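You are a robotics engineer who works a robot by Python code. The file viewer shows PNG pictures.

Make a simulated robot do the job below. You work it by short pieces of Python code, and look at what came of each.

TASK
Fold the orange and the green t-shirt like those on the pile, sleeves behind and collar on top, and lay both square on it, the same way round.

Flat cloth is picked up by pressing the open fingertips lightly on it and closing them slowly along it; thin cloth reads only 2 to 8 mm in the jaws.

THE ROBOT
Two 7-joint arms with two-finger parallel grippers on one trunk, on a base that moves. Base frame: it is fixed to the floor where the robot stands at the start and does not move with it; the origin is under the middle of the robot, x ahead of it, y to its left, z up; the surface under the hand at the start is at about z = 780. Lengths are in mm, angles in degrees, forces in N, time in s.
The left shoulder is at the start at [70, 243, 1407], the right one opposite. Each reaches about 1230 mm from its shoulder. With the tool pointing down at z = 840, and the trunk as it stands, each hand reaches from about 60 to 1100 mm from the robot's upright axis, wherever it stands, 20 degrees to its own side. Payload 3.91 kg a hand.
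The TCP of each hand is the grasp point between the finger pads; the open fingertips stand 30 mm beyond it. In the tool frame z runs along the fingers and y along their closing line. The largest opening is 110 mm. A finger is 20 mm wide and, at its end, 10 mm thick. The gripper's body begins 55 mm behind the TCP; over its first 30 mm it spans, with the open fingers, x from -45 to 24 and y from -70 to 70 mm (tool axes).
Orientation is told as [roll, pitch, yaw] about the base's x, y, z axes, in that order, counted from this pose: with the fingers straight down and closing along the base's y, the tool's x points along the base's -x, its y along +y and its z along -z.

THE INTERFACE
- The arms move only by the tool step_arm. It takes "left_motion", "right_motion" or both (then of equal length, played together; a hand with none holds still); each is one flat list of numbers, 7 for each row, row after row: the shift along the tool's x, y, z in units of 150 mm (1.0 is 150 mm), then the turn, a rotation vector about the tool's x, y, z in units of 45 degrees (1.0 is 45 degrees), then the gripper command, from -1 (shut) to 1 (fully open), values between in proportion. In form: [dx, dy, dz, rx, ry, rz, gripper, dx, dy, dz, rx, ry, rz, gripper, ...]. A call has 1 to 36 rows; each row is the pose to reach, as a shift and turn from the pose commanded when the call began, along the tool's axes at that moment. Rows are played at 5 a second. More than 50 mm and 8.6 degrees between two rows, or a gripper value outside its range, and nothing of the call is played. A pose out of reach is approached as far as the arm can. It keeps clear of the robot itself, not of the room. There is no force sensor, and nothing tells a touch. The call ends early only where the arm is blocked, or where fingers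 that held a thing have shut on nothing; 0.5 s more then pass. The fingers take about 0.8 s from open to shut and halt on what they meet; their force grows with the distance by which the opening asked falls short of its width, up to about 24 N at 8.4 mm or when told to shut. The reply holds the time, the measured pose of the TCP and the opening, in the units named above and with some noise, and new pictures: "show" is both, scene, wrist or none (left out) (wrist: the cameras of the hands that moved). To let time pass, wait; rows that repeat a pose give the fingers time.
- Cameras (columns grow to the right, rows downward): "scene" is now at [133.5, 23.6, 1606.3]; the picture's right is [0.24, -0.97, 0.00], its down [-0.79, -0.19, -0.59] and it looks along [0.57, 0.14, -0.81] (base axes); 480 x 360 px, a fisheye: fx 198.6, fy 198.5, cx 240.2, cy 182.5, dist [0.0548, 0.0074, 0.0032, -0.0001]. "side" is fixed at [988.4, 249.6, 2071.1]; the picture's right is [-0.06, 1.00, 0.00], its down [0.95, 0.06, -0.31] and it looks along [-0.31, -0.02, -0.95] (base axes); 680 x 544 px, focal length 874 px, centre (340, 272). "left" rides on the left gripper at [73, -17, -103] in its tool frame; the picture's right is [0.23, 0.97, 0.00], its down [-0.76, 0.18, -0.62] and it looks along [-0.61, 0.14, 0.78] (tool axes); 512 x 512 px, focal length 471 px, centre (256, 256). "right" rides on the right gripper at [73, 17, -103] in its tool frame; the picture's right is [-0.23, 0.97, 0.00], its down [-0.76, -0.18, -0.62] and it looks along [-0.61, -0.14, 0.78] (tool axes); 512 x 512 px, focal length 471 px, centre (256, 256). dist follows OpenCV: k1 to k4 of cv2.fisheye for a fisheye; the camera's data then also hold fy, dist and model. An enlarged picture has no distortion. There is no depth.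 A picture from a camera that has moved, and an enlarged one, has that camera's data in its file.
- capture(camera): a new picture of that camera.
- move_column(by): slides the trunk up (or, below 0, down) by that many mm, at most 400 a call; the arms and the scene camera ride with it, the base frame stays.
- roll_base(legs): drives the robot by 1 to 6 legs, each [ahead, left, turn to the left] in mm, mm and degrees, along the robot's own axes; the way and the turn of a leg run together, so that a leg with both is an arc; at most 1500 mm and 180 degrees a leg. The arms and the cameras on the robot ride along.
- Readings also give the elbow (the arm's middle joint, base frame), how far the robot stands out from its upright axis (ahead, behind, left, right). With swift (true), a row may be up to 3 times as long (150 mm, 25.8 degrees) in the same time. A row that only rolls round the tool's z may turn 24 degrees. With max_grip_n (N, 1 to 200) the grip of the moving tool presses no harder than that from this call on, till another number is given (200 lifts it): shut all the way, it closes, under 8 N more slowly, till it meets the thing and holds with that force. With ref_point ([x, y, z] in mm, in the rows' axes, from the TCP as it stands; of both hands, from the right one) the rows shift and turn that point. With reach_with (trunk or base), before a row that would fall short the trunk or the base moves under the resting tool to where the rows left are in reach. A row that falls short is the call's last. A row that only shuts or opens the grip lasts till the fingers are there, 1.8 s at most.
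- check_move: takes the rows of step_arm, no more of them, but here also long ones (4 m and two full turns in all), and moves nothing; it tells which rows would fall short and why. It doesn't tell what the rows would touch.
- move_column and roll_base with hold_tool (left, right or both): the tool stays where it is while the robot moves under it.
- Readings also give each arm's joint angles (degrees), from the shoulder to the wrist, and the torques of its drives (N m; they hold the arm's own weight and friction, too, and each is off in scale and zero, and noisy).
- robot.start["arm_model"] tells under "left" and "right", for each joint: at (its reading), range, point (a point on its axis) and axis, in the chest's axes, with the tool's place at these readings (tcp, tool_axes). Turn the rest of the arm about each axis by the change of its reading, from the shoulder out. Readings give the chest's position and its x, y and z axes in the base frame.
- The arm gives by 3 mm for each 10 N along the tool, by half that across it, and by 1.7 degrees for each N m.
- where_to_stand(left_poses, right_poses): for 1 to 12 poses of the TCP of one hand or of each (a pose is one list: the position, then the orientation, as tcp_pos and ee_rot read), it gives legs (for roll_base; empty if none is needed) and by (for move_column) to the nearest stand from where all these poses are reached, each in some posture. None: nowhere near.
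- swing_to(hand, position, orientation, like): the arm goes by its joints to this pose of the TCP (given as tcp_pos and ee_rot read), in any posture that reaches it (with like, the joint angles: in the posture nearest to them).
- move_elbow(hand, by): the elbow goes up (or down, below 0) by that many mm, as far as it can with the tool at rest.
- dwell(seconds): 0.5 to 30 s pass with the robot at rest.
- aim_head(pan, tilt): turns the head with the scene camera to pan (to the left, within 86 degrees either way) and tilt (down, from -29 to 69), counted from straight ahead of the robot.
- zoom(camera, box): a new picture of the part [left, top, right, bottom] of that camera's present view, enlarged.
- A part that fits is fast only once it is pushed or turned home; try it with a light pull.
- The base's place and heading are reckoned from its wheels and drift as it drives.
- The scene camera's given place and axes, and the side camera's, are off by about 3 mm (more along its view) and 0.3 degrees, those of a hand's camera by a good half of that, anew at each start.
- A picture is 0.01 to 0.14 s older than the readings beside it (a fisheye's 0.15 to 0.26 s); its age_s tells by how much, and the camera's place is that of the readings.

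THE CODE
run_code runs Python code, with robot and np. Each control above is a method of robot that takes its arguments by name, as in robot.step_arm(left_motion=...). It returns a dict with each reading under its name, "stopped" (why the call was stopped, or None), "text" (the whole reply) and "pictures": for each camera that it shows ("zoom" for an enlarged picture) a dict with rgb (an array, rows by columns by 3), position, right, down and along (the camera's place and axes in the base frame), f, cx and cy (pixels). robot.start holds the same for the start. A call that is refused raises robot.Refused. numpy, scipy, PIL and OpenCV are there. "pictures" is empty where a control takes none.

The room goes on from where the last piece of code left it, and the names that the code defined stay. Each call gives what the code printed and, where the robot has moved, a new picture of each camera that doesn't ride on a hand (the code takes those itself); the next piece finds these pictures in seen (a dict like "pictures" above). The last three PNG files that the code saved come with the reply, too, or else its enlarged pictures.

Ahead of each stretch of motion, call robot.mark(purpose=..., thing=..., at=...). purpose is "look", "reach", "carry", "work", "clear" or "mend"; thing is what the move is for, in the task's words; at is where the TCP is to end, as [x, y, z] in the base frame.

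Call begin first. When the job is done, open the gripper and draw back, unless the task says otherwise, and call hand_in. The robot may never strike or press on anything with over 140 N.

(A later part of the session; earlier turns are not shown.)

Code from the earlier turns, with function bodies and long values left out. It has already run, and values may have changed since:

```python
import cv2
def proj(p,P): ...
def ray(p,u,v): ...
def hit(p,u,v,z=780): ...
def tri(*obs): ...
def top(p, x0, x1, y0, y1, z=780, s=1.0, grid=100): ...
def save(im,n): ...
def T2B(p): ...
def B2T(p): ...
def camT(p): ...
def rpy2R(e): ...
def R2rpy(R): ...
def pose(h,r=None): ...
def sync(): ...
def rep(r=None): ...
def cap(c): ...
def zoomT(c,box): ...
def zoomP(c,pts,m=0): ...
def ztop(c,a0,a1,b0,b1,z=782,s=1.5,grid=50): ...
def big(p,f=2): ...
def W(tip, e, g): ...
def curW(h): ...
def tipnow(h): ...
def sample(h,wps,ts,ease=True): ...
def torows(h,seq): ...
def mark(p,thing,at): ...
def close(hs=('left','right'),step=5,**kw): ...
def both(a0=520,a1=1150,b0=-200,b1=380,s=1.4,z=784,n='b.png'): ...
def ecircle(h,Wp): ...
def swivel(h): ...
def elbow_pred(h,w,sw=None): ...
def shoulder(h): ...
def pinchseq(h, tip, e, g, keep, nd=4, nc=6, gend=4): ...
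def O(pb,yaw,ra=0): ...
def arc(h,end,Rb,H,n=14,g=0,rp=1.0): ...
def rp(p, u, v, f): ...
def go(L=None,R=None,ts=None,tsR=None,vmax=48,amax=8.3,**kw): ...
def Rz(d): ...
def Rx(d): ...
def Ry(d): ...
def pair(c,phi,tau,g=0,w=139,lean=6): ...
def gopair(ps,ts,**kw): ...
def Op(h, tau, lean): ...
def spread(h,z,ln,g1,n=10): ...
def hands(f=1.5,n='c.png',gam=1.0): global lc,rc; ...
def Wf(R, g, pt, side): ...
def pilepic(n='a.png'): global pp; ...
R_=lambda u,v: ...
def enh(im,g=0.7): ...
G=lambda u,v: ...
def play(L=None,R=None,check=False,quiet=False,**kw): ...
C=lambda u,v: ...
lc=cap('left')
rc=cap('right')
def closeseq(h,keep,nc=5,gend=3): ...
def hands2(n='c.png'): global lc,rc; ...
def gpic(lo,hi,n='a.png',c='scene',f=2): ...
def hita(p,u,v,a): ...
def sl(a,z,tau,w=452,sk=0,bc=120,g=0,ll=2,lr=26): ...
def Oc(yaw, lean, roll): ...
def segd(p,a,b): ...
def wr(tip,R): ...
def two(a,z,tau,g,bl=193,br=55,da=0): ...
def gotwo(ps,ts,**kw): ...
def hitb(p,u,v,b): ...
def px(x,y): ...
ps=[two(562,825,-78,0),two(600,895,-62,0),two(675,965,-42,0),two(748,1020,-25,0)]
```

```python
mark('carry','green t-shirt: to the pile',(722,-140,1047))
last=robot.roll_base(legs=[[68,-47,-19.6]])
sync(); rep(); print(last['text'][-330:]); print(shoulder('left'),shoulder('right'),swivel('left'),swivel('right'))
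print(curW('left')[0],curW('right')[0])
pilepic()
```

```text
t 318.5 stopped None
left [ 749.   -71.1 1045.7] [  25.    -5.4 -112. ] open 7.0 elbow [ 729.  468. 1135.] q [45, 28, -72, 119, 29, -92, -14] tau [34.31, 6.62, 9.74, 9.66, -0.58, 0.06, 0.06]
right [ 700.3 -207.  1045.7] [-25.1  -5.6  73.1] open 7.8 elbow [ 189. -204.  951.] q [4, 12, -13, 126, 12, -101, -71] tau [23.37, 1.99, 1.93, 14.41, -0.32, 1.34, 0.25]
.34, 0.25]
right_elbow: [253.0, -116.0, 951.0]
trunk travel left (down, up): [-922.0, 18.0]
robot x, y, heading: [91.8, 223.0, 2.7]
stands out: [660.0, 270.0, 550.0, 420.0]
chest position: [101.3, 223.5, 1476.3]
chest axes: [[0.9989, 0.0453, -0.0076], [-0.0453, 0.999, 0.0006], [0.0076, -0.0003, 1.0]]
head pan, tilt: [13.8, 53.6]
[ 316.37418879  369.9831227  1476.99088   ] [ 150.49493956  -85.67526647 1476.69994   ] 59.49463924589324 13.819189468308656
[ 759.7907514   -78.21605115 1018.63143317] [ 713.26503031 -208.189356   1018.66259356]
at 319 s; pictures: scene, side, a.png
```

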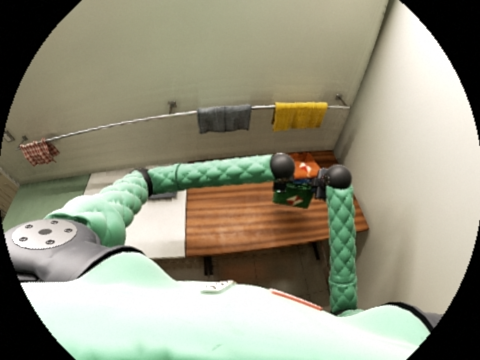

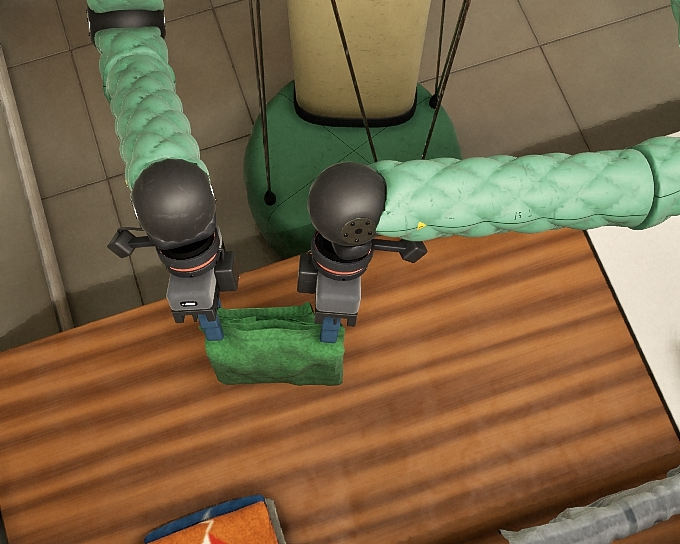

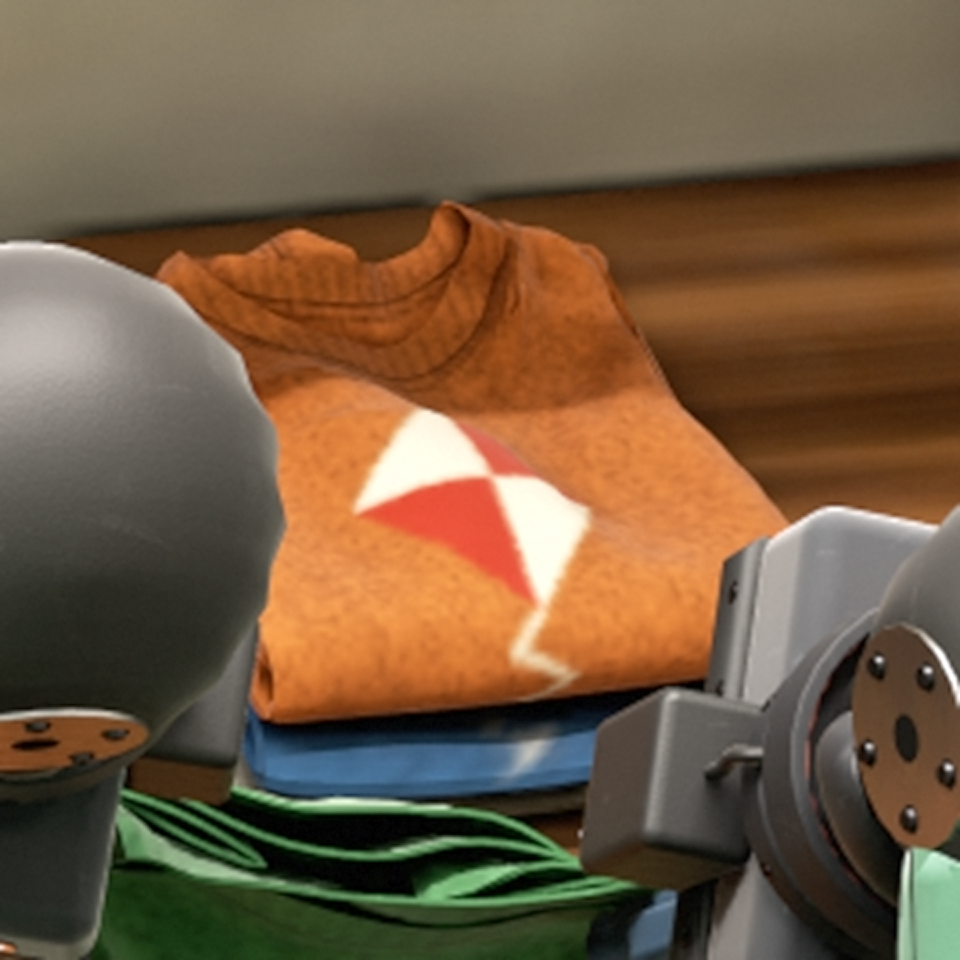

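```python
pts=[[680,-40,820],[800,-40,820],[680,-250,820],[800,-250,820],[680,-40,1060],[800,-250,1060],[680,-250,1060],[800,-40,1060]]
zs=zoomP('side',pts); zc=zoomP('scene',pts)
ims=[]
for p in (zc,zs):
    k=760/p['rgb'].shape[0]
    im=np.ascontiguousarray(cv2.resize(p['rgb'],None,fx=k,fy=k,interpolation=cv2.INTER_CUBIC)); im=(255*(im/255.)**0.75).astype(np.uint8)
    for h in ('left','right'):
        P,R=pose(h); t=P+30*R[:,2]
        for sy in (-1,1):
            for sx in (-1,1):
                q=t+R[:,0]*sx*10+R[:,1]*sy*13.5
                u,v=proj(p,q); cv2.circle(im,(int(u*k),int(v*k)),2,(255,0,0),-1)
    ims.append(im); print(k,im.shape)
save(np.hstack(ims),'a.png')
both(840,1150,-450,-170,2.4,835)
```

```text
1.5833333333333333 (760, 760, 3)
1.3970588235294117 (760, 950, 3)
at 319 s; pictures: a.png, b.png
```

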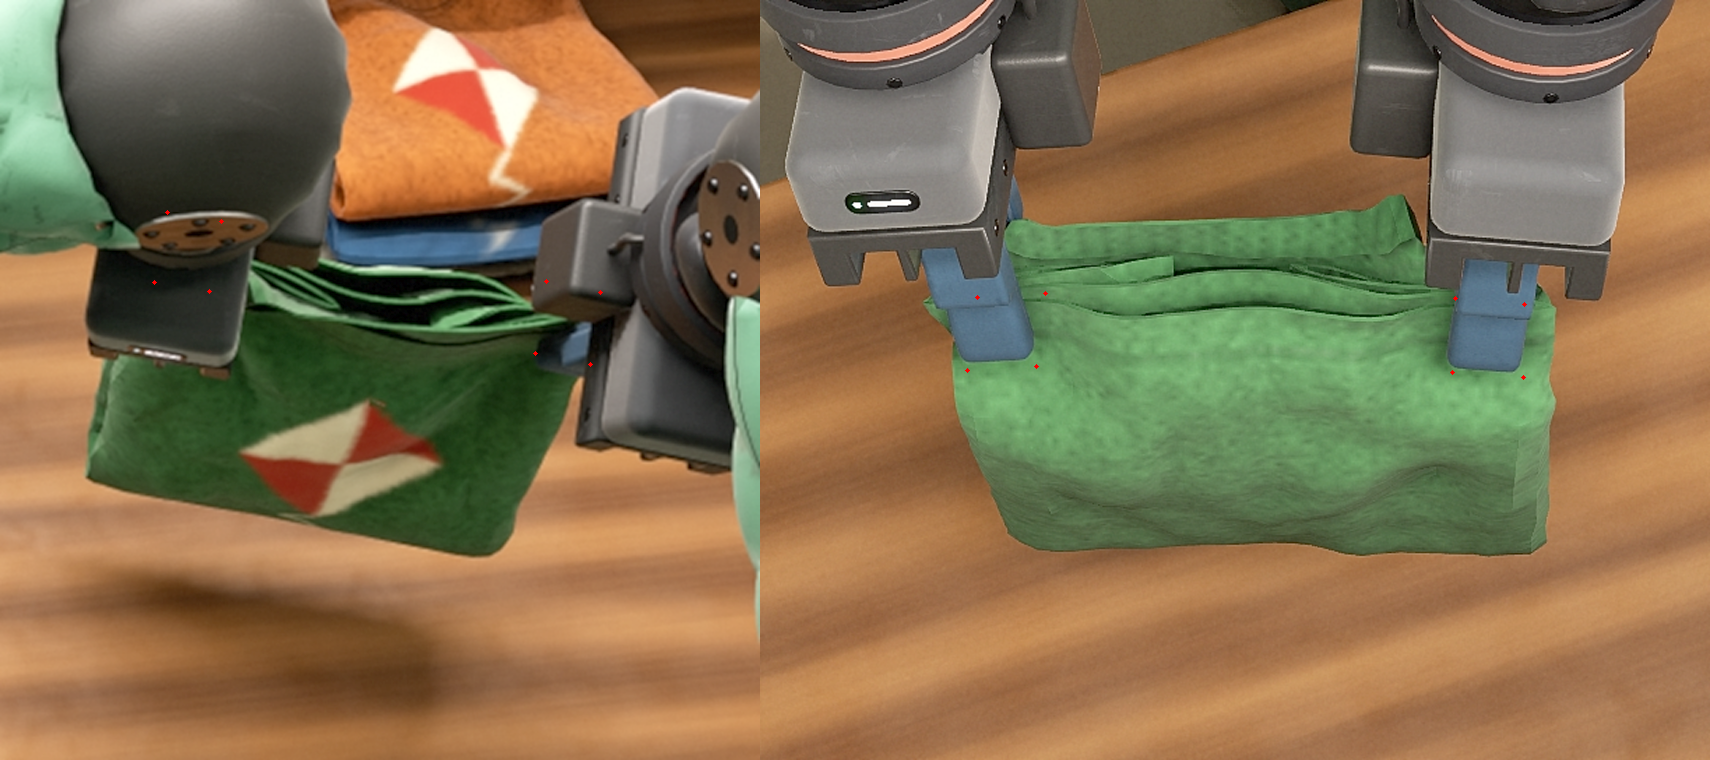

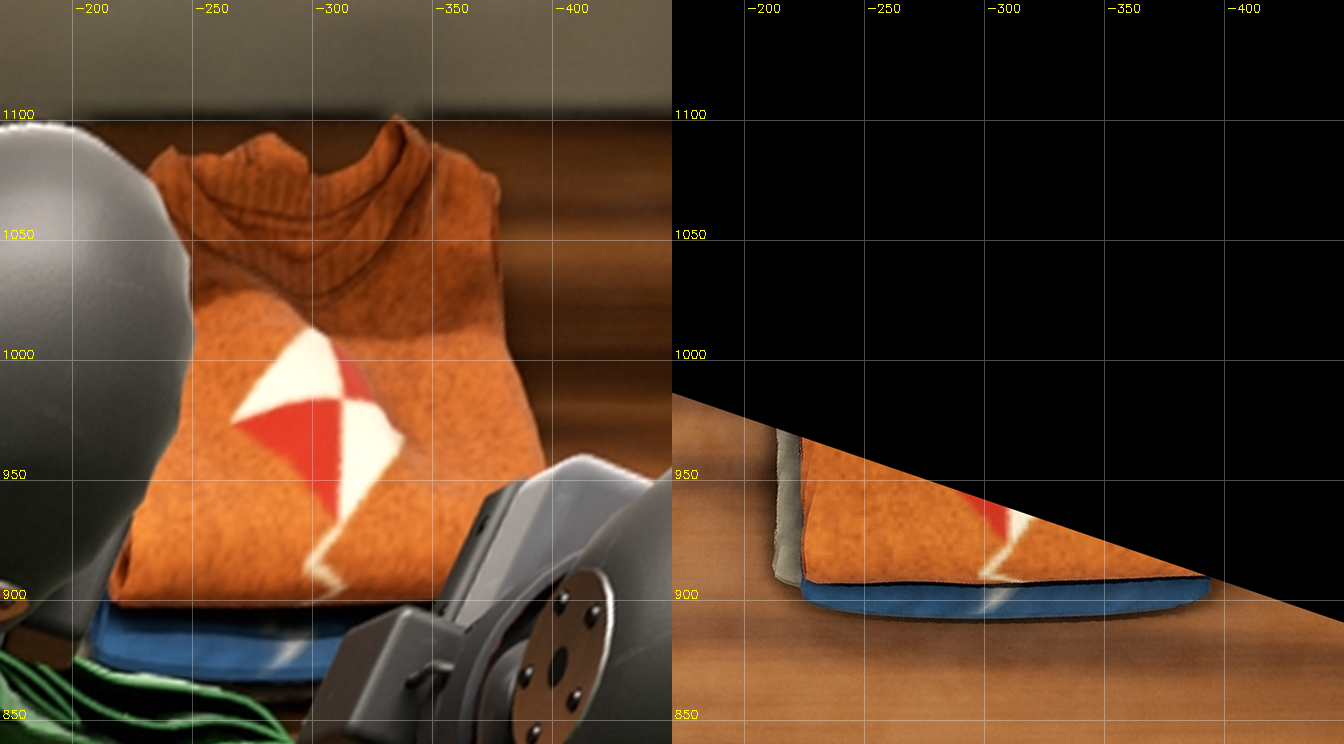

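```python
k1=1.58333;k2=1.39706
BL,e1=tri((zc,90/k1,474/k1),(zs,(1543-760)/k2,540/k2)); BR,e2=tri((zc,497/k1,546/k1),(zs,(1014-760)/k2,535/k2))
cL,cR=curW('left')[0],curW('right')[0]; c0=(cL+cR)/2; u=(cL-cR)/np.linalg.norm(cL-cR); f=np.array([u[1],-u[0],0])
print(c0,np.degrees(np.arctan2(u[1],u[0])),np.linalg.norm(cL-cR))
for B,e in ((BL,e1),(BR,e2)): print(np.round(B),np.round(e,1),'fwd',round((B-c0)@f),'left',round((B-c0)@u),'z',round(B[2]-c0[2]))
for c,tau in [((905,-307,1040),-20),((960,-307,985),-20),((1030,-307,915),-20),((1061,-307,868),-21),((1095,-307,865),-30)]:
    p=pair(c,90,tau,0,138)
    print(c,np.round(p[0][0]-220*p[0][1][:,2]),elbow_pred('left',p[0]),[elbow_pred('right',p[1],s) for s in (14,35,50)])
```

```text
[ 736.52789086 -143.20270358 1018.64701336] 70.30447775882452 138.0496420410866
[783. -71. 818.] [1.8 1.8] fwd 20 left 83 z -201
[ 725. -239.  824.] [2.9 2.9] fwd 21 left -94 z -195
(905, -307, 1040) [ 830. -215. 1246.] (array([ 770.,  279., 1195.]), 812) [(array([ 391., -288., 1035.]), 783), (array([ 357., -398., 1084.]), 783), (array([ 345., -465., 1142.]), 783)]
(960, -307, 985) [ 885. -215. 1191.] (array([ 763.,  270., 1186.]), 865) [(array([ 421., -280., 1049.]), 848), (array([ 395., -379., 1092.]), 848), (array([ 389., -439., 1142.]), 848)]
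(1030, -307, 915) [ 955. -215. 1121.] (array([ 752.,  238., 1183.]), 937) [(array([ 473., -271., 1083.]), 934), (array([ 458., -347., 1115.]), 934), (array([ 456., -394., 1153.]), 934)]
(1061, -307, 868) [ 983. -215. 1072.] (array([ 740.,  209., 1180.]), 975) [(array([ 502., -265., 1105.]), 977), (array([ 491., -325., 1130.]), 977), (array([ 492., -362., 1159.]), 977)]
(1095, -307, 865) [ 986. -215. 1054.] (array([ 735.,  200., 1178.]), 984) [(array([ 508., -263., 1110.]), 987), (array([ 498., -319., 1132.]), 987), (array([ 499., -353., 1159.]), 987)]
at 319 s; pictures: none, as the robot has not moved
```

```python
mark('carry','green t-shirt: fold end onto near edge of the pile',(882,-306,1040))
ps=[pair((800,-255,1030),82,-23,0,138),pair((868,-303,1028),89.5,-21,0,138),pair((892,-306,1013),90,-20,0,138)]
gopair(ps,[5,10,14],check=True)
r=gopair(ps,[5,10,14])
rep(); print(swivel('right'))
def pv(pts=None,n='a.png',g=0.8):
    global zc,zs
    pts=pts or [[850,-190,780],[1120,-190,900],[850,-430,780],[1120,-430,900],[880,-190,1020],[880,-430,1020]]
    zc=zoomP('scene',pts); zs=zoomP('side',[[830,-180,800],[950,-180,800],[830,-440,800],[900,-440,800]])
    ims=[]
    for p in (zc,zs):
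        k=760/p['rgb'].shape[0]; im=cv2.resize(p['rgb'],None,fx=k,fy=k,interpolation=cv2.INTER_CUBIC); ims.append((255*(im/255.)**g).astype(np.uint8))
    save(np.hstack(ims),n)
pv()
hands(gam=0.8)
```

```text
left rows 14 max step 32.1 mm 3.0 deg
right rows 14 max step 37.1 mm 3.0 deg
every row is in reach
t 322.9
left tip [ 891.5 -236.3 1014.6] err [-0.5  0.7  1.6] [ 20.4  -5.5 -92.1] open 7.0 elb [ 741.  283. 1151.] q [51, 10, -66, 88, 30, -93, -8] tau [44.03, -4.34, 9.07, 9.39, -0.36, -0.17, 0.0]
right tip [ 891.8 -374.1 1014.2] err [-0.2  0.9  1.2] [-20.4  -5.9  92.1] open 7.8 elb [ 349. -322. 1034.] q [27, 18, -11, 94, 32, -97, -96] tau [45.47, 7.97, 3.96, 13.62, 0.02, 1.03, 0.1]
t 322.9 stopped None
left [ 881.1 -233.2 1042.6] [ 20.4  -5.5 -92.1] open 7.0 elbow [ 741.  283. 1151.] q [51, 10, -66, 88, 30, -93, -8] tau [44.03, -4.34, 9.07, 9.39, -0.36, -0.17, 0.0]
right [ 881.5 -377.3 1042.2] [-20.4  -5.9  92.1] open 7.8 elbow [ 349. -322. 1034.] q [27, 18, -11, 94, 32, -97, -96] tau [45.47, 7.97, 3.96, 13.62, 0.02, 1.03, 0.1]
21.541606441343905
at 323 s; pictures: scene, side, a.png, c.png
```

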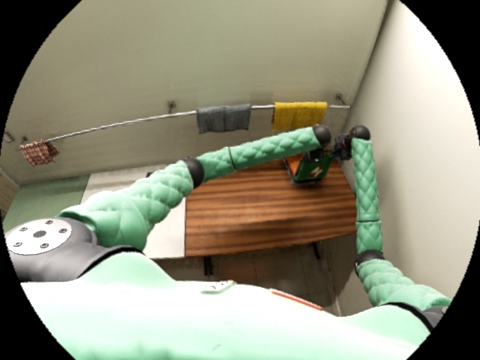

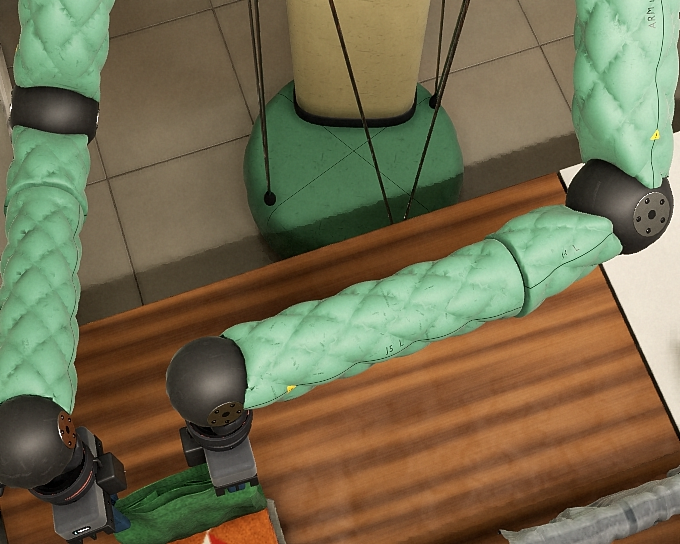

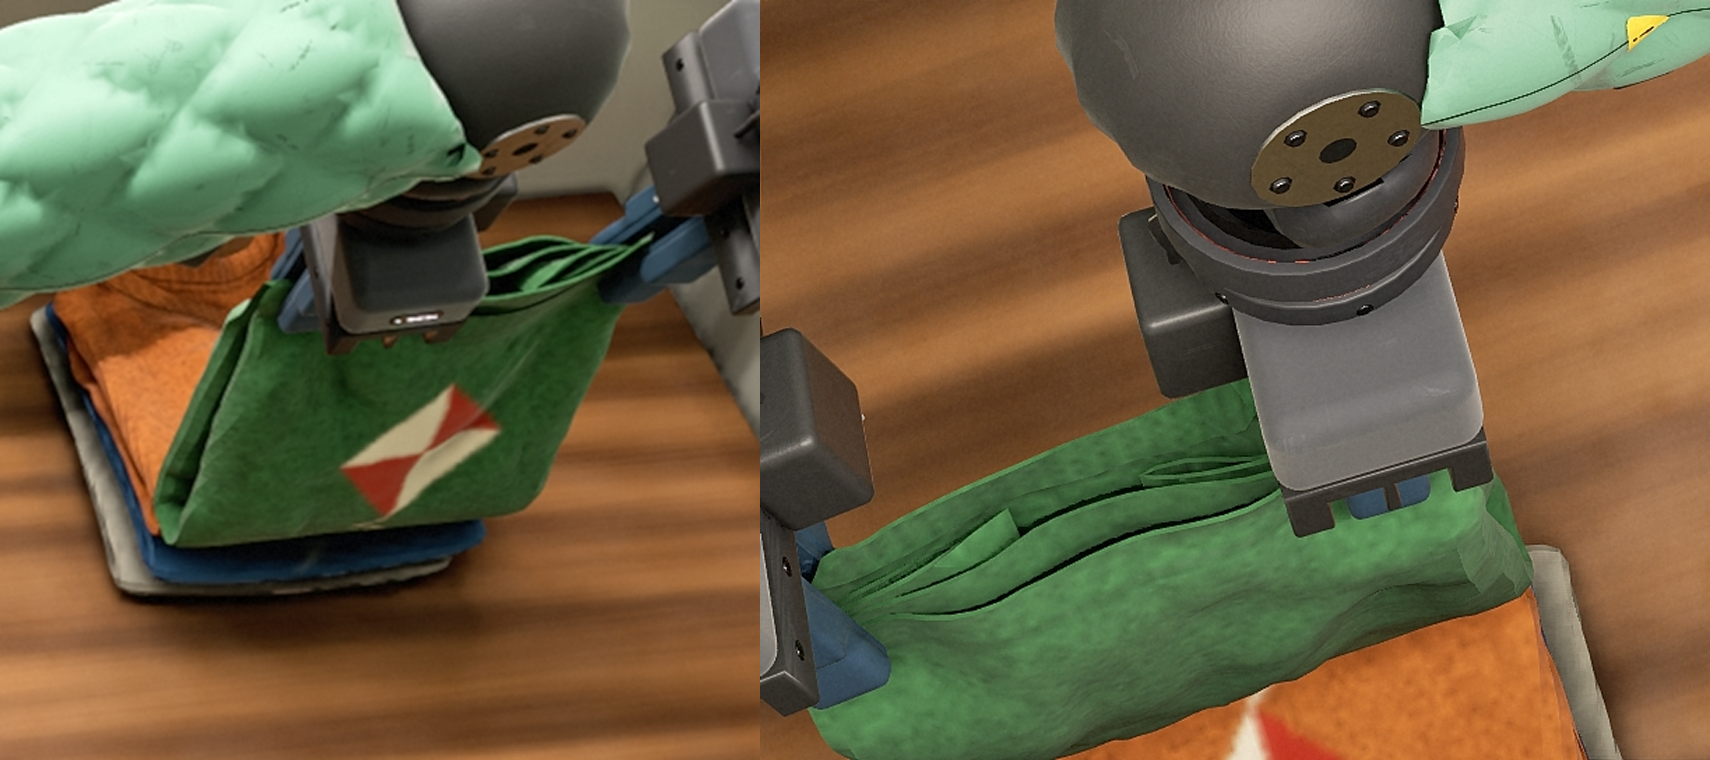

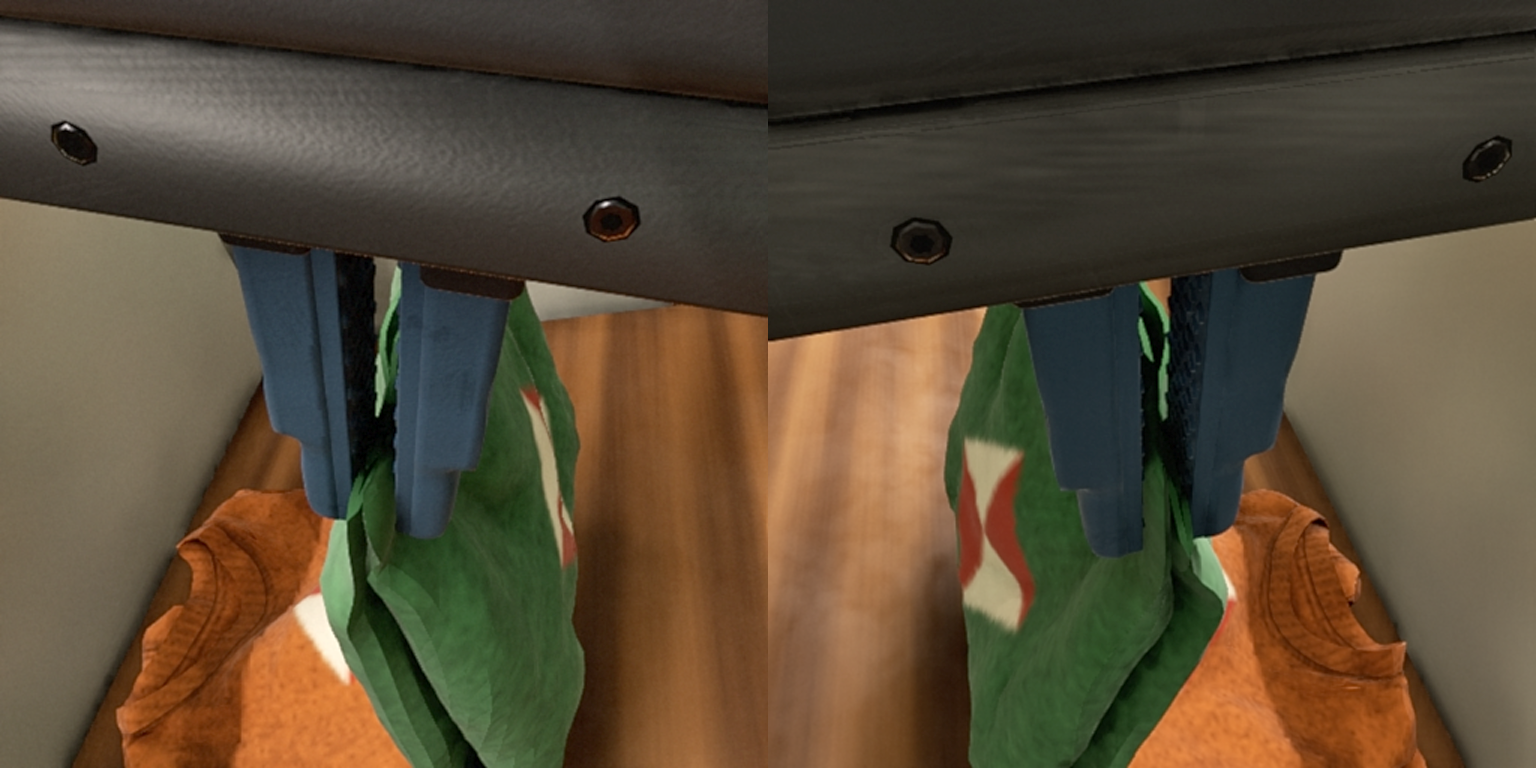

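```python
both(840,1010,-440,-180,3,833)
k1=760/zc['rgb'].shape[0]; k2=760/zs['rgb'].shape[0]
print(tri((zc,163/k1,500/k1),(zs,(1531-760)/k2,590/k2)))
print(tri((zc,182/k1,512/k1),(zs,(1500-760)/k2,490/k2)))
print(hita(zc,172/k1,547/k1,897), hita(zc,530/k1,512/k1,897))
```

```text
(array([ 917.97451858, -224.99137508,  838.10865238]), [1.2809181115387211, 1.280918111538853])
(array([ 891.12320295, -222.34740971,  863.16722091]), [0.07640192547045363, 0.07640192547066119])
[ 897.         -227.61776507  826.64811342] [ 897.         -408.16927073  828.71754646]
at 323 s; pictures: b.png
```

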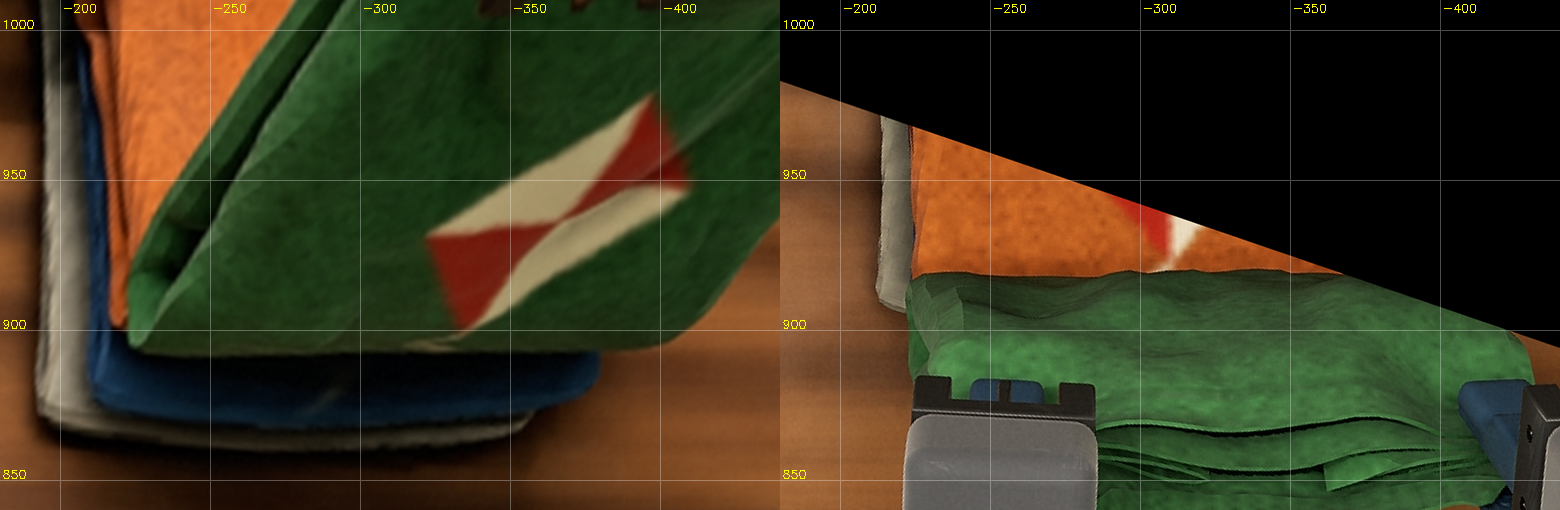

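```python
mark('carry','green t-shirt: lay on the pile',(1035,-306,935))
bc=-305
ps=[pair((934,bc,1006),90,-20,0,138),pair((986,bc,980),90,-22,0,138),pair((1026,bc,943),90,-26,0,138),pair((1048,bc,908),90,-26,0,138)]
gopair(ps,[3,6,9,12],check=True)
r=gopair(ps,[3,6,9,12])
rep(); print(swivel('right'))
pv()
hands(gam=0.8)
both(840,1010,-440,-180,3,845)
```

```text
left rows 12 max step 20.3 mm 1.7 deg
right rows 12 max step 20.3 mm 1.7 deg
every row is in reach
t 325.9
left tip [1047.  -235.1  909.4] err [-1.   0.9  1.4] [ 26.2  -5.6 -92.8] open 7.0 elb [ 742.  252. 1164.] q [53, 7, -67, 63, 26, -72, -17] tau [49.99, -4.89, 7.11, 10.4, -0.57, 0.32, 0.09]
right tip [1047.1 -372.6  909.2] err [-0.9  1.4  1.2] [-25.9  -5.4  92.7] open 7.8 elb [ 454. -284. 1076.] q [38, 11, -15, 64, 29, -74, -103] tau [55.3, 3.81, 4.14, 13.87, 0.19, 1.31, -0.18]
t 325.9 stopped None
left [1033.9 -231.8  936.2] [ 26.2  -5.6 -92.8] open 7.0 elbow [ 742.  252. 1164.] q [53, 7, -67, 63, 26, -72, -17] tau [49.99, -4.89, 7.11, 10.4, -0.57, 0.32, 0.09]
right [1034.1 -375.8  936.1] [-25.9  -5.4  92.7] open 7.8 elbow [ 454. -284. 1076.] q [38, 11, -15, 64, 29, -74, -103] tau [55.3, 3.81, 4.14, 13.87, 0.19, 1.31, -0.18]
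18.163212341577648
at 327 s; pictures: scene, side, a.png, c.png, b.png
```

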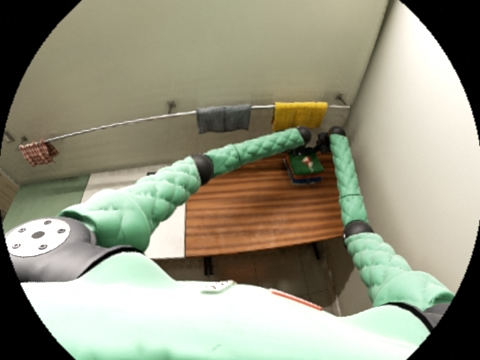

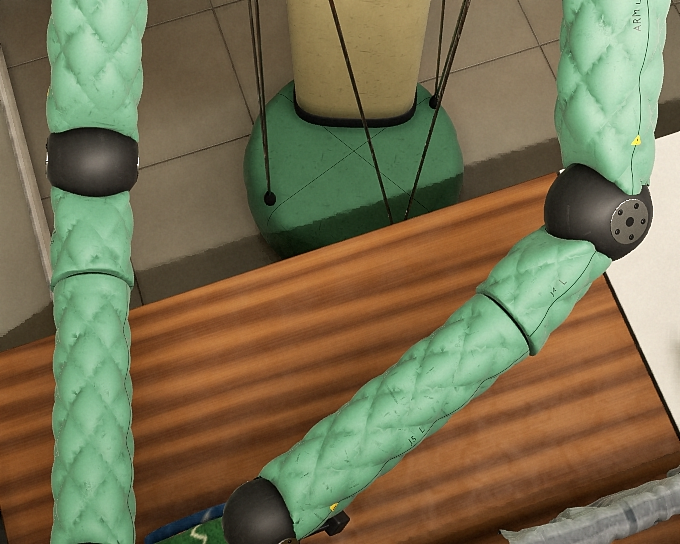

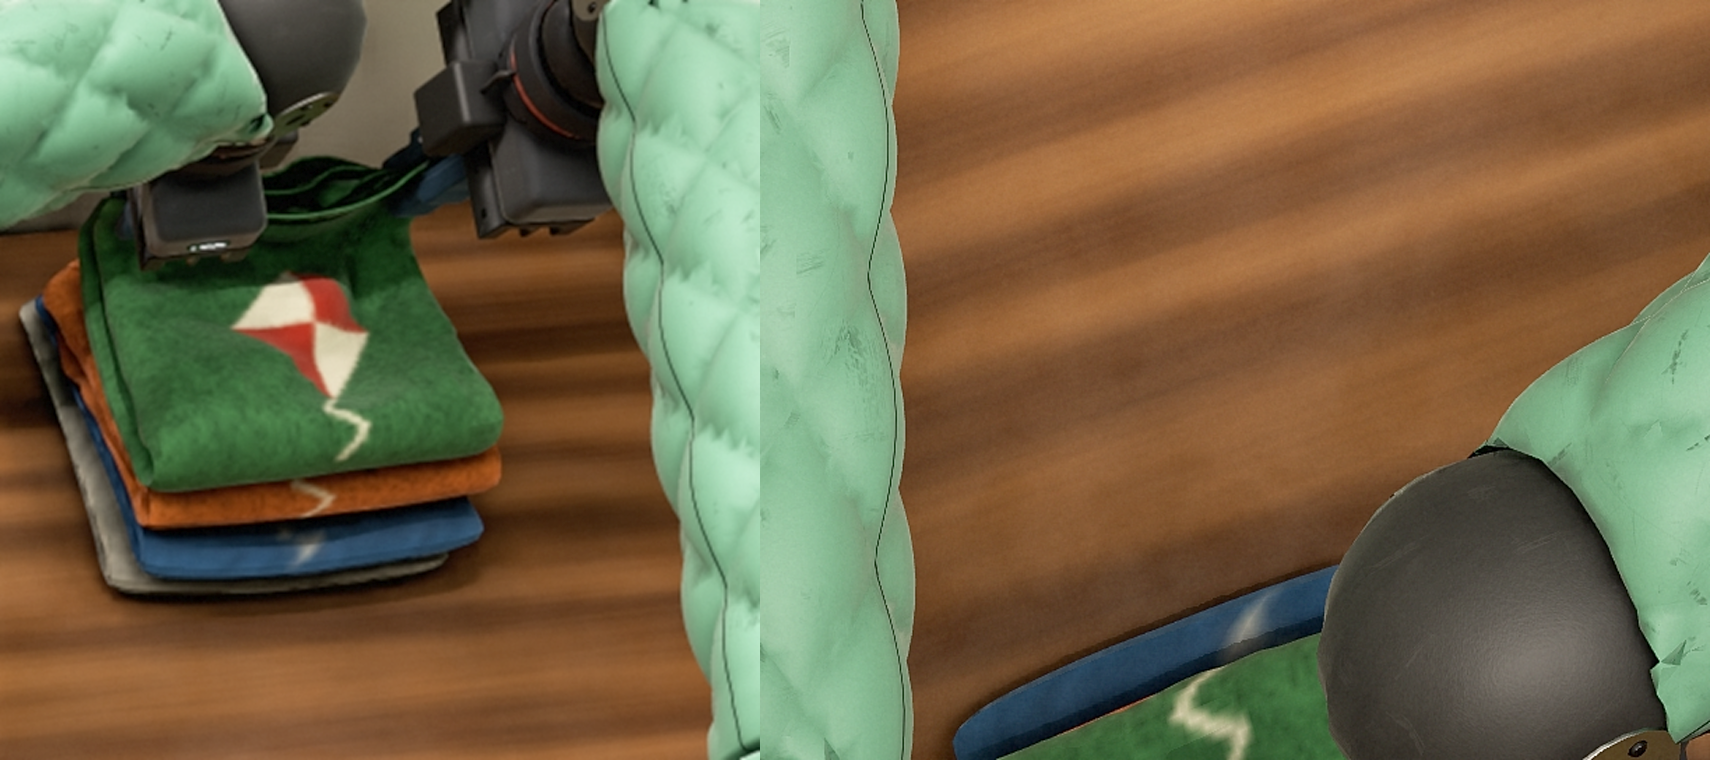

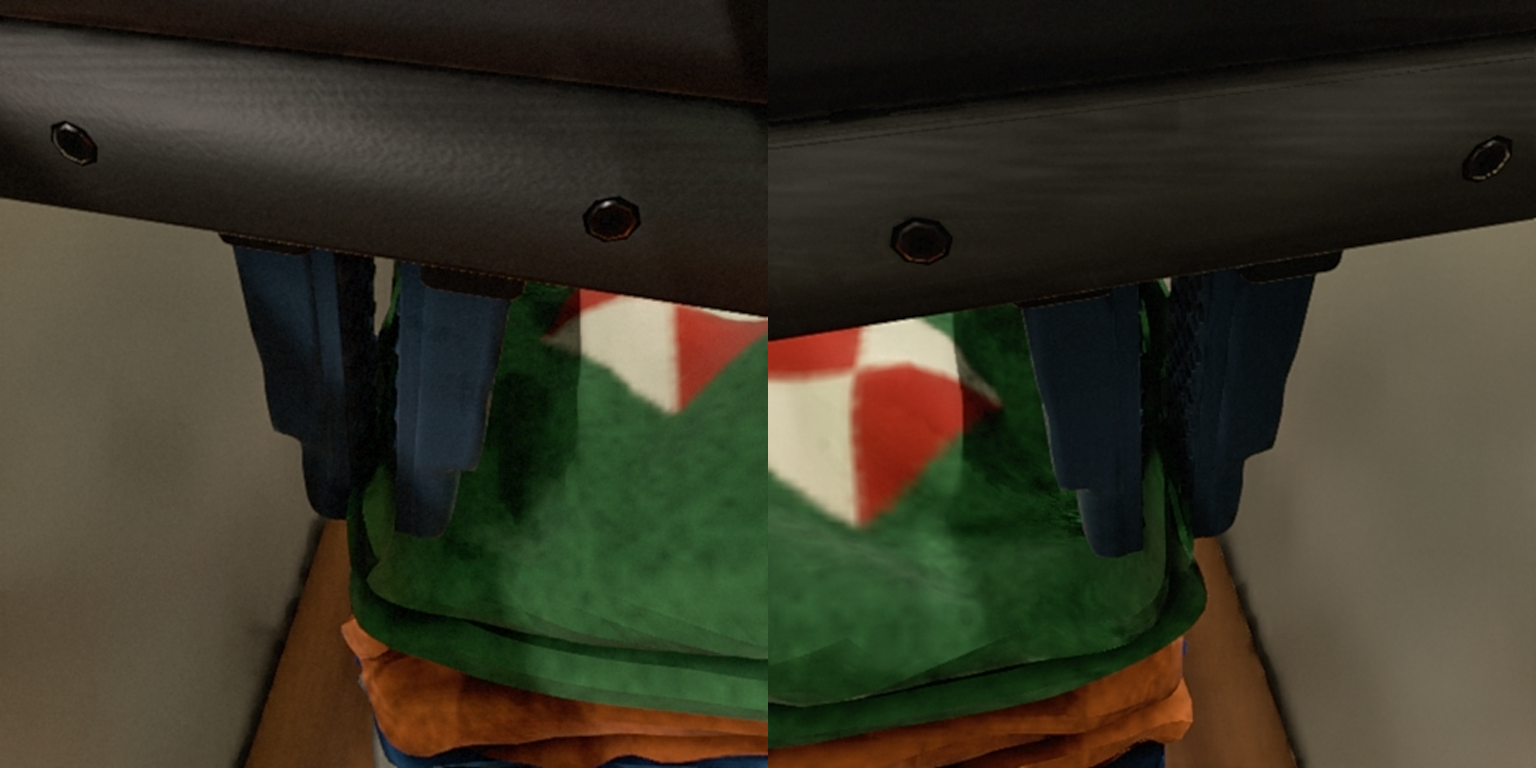

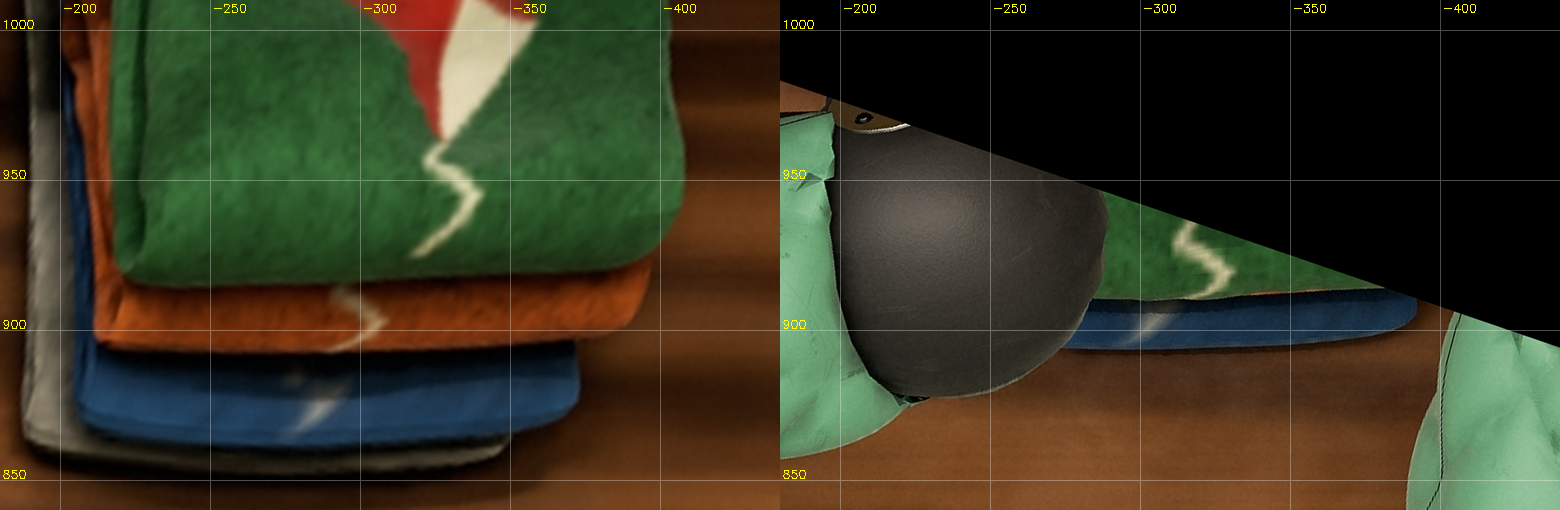

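```python
mark('mend','green t-shirt: set fold nearer, flush with the pile',(872,-306,1030))
ps=[pair((1020,bc,946),90,-26,0,138),pair((978,bc,986),90,-22,0,138),pair((928,bc,1014),90,-20,0,138),pair((888,bc,1019),90,-20,0,138),pair((879,bc,1003),90,-20,0,138)]
r=gopair(ps,[2,4,7,10,13])
rep()
pv()
both(840,1010,-440,-180,3,825)
```

```text
t 330.2
left tip [ 878.3 -235.1 1004.1] err [-0.7  0.9  1.1] [ 20.3  -5.5 -92. ] open 7.0 elb [ 734.  286. 1142.] q [50, 10, -66, 89, 29, -93, -7] tau [43.4, -2.55, 9.08, 10.61, -0.29, 0.22, 0.14]
right tip [ 878.4 -372.8 1004.5] err [-0.6  1.2  1.5] [-20.4  -5.7  91.9] open 7.8 elb [ 335. -319. 1027.] q [25, 18, -11, 95, 32, -96, -96] tau [44.46, 10.2, 5.0, 14.11, -0.11, 1.03, 0.07]
t 330.2 stopped None
left [ 868.  -232.1 1032.1] [ 20.3  -5.5 -92. ] open 7.0 elbow [ 734.  286. 1142.] q [50, 10, -66, 89, 29, -93, -7] tau [43.4, -2.55, 9.08, 10.61, -0.29, 0.22, 0.14]
right [ 868.1 -376.  1032.5] [-20.4  -5.7  91.9] open 7.8 elbow [ 335. -319. 1027.] q [25, 18, -11, 95, 32, -96, -96] tau [44.46, 10.2, 5.0, 14.11, -0.11, 1.03, 0.07]
at 331 s; pictures: scene, side, a.png, b.png
```

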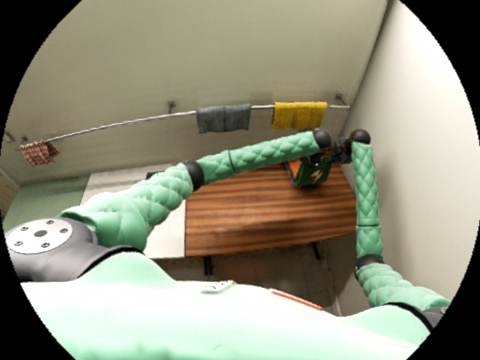

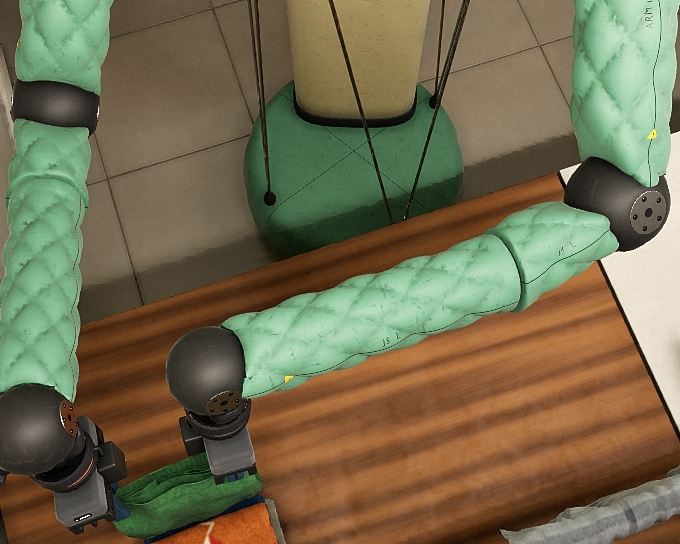

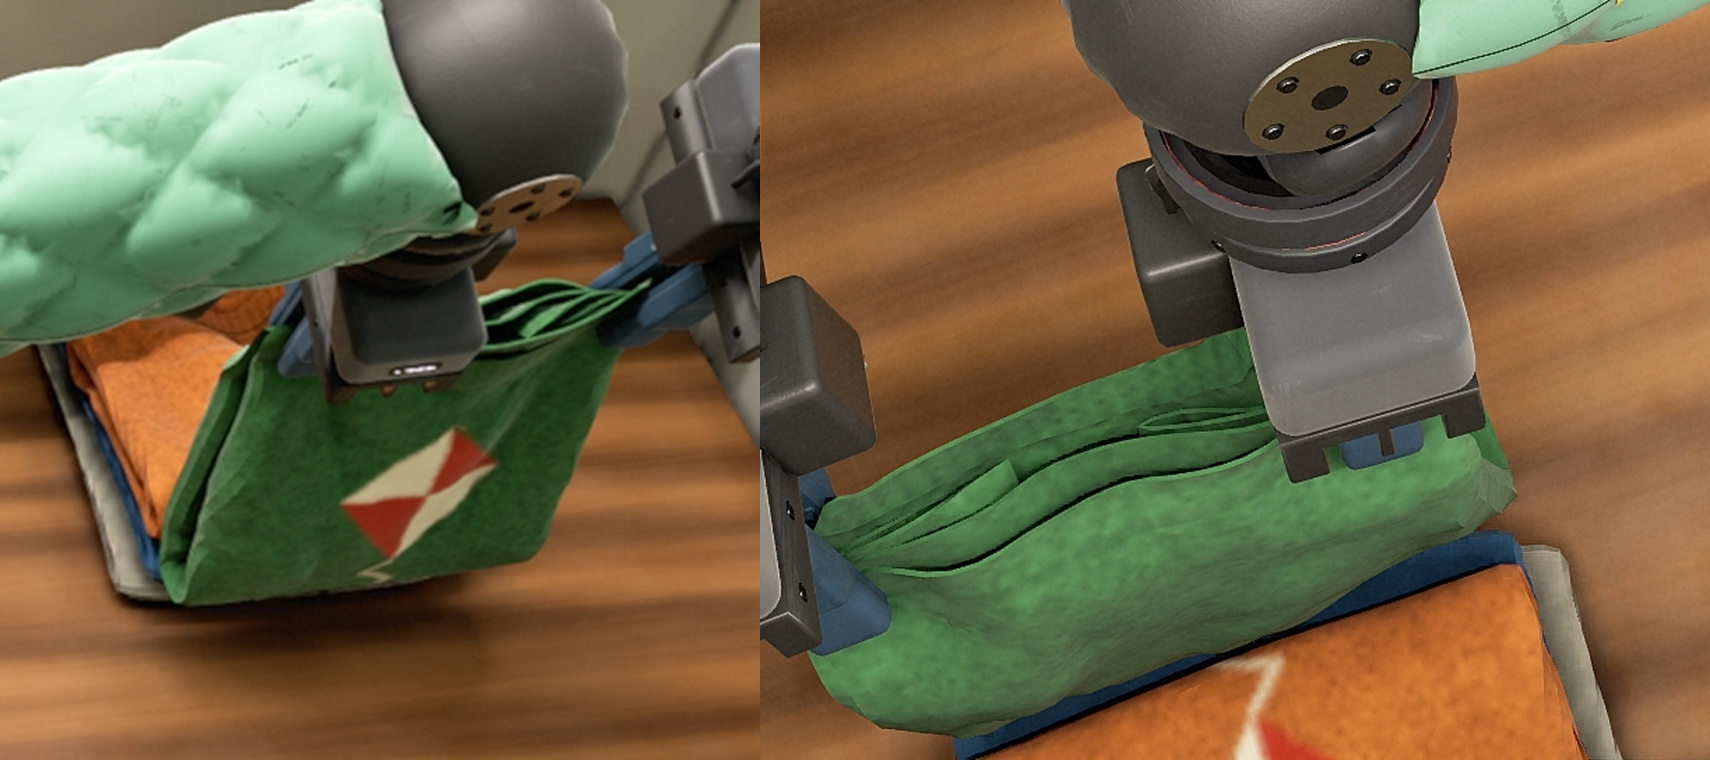

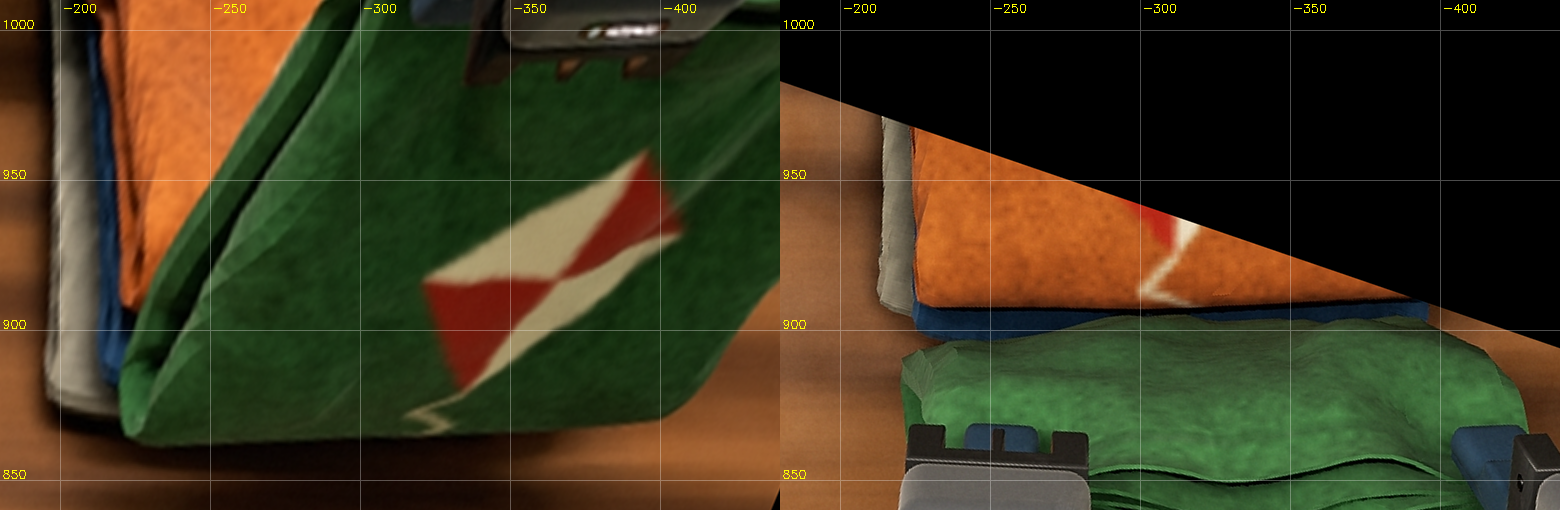

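```python
mark('carry','green t-shirt: lay on the pile',(1030,-306,922))
bc=-304.5
ps=[pair((922,bc,997),90,-20,0,138),pair((973,bc,973),90,-21,0,138),pair((1012,bc,939),90,-23,0,138),pair((1034,bc,908),90,-22,0,138),pair((1042,bc,890),90,-18,0,138)]
r=gopair(ps,[3,6,9,12,14])
rep()
pv()
hands(gam=0.7)
both(840,1010,-440,-180,3,845)
```

```text
t 334.5
left tip [1041.5 -235.1  891.3] err [-0.5  0.4  1.3] [ 18.4  -5.8 -91.7] open 7.0 elb [ 738.  239. 1163.] q [53, 5, -64, 59, 33, -74, -22] tau [48.97, -4.51, 6.2, 10.84, -0.41, 0.23, 0.12]
right tip [1041.6 -371.6  890.8] err [-0.4  1.9  0.8] [-18.2  -5.9  91.7] open 7.8 elb [ 473. -285. 1090.] q [40, 10, -17, 59, 28, -79, -102] tau [57.16, 3.97, 2.78, 16.98, 0.23, 1.17, 0.11]
t 334.5 stopped None
left [1032.1 -231.9  919.6] [ 18.4  -5.8 -91.7] open 7.0 elbow [ 738.  239. 1163.] q [53, 5, -64, 59, 33, -74, -22] tau [48.97, -4.51, 6.2, 10.84, -0.41, 0.23, 0.12]
right [1032.3 -374.8  919.1] [-18.2  -5.9  91.7] open 7.8 elbow [ 473. -285. 1090.] q [40, 10, -17, 59, 28, -79, -102] tau [57.16, 3.97, 2.78, 16.98, 0.23, 1.17, 0.11]
at 340 s; pictures: scene, side, a.png, c.png, b.png
```

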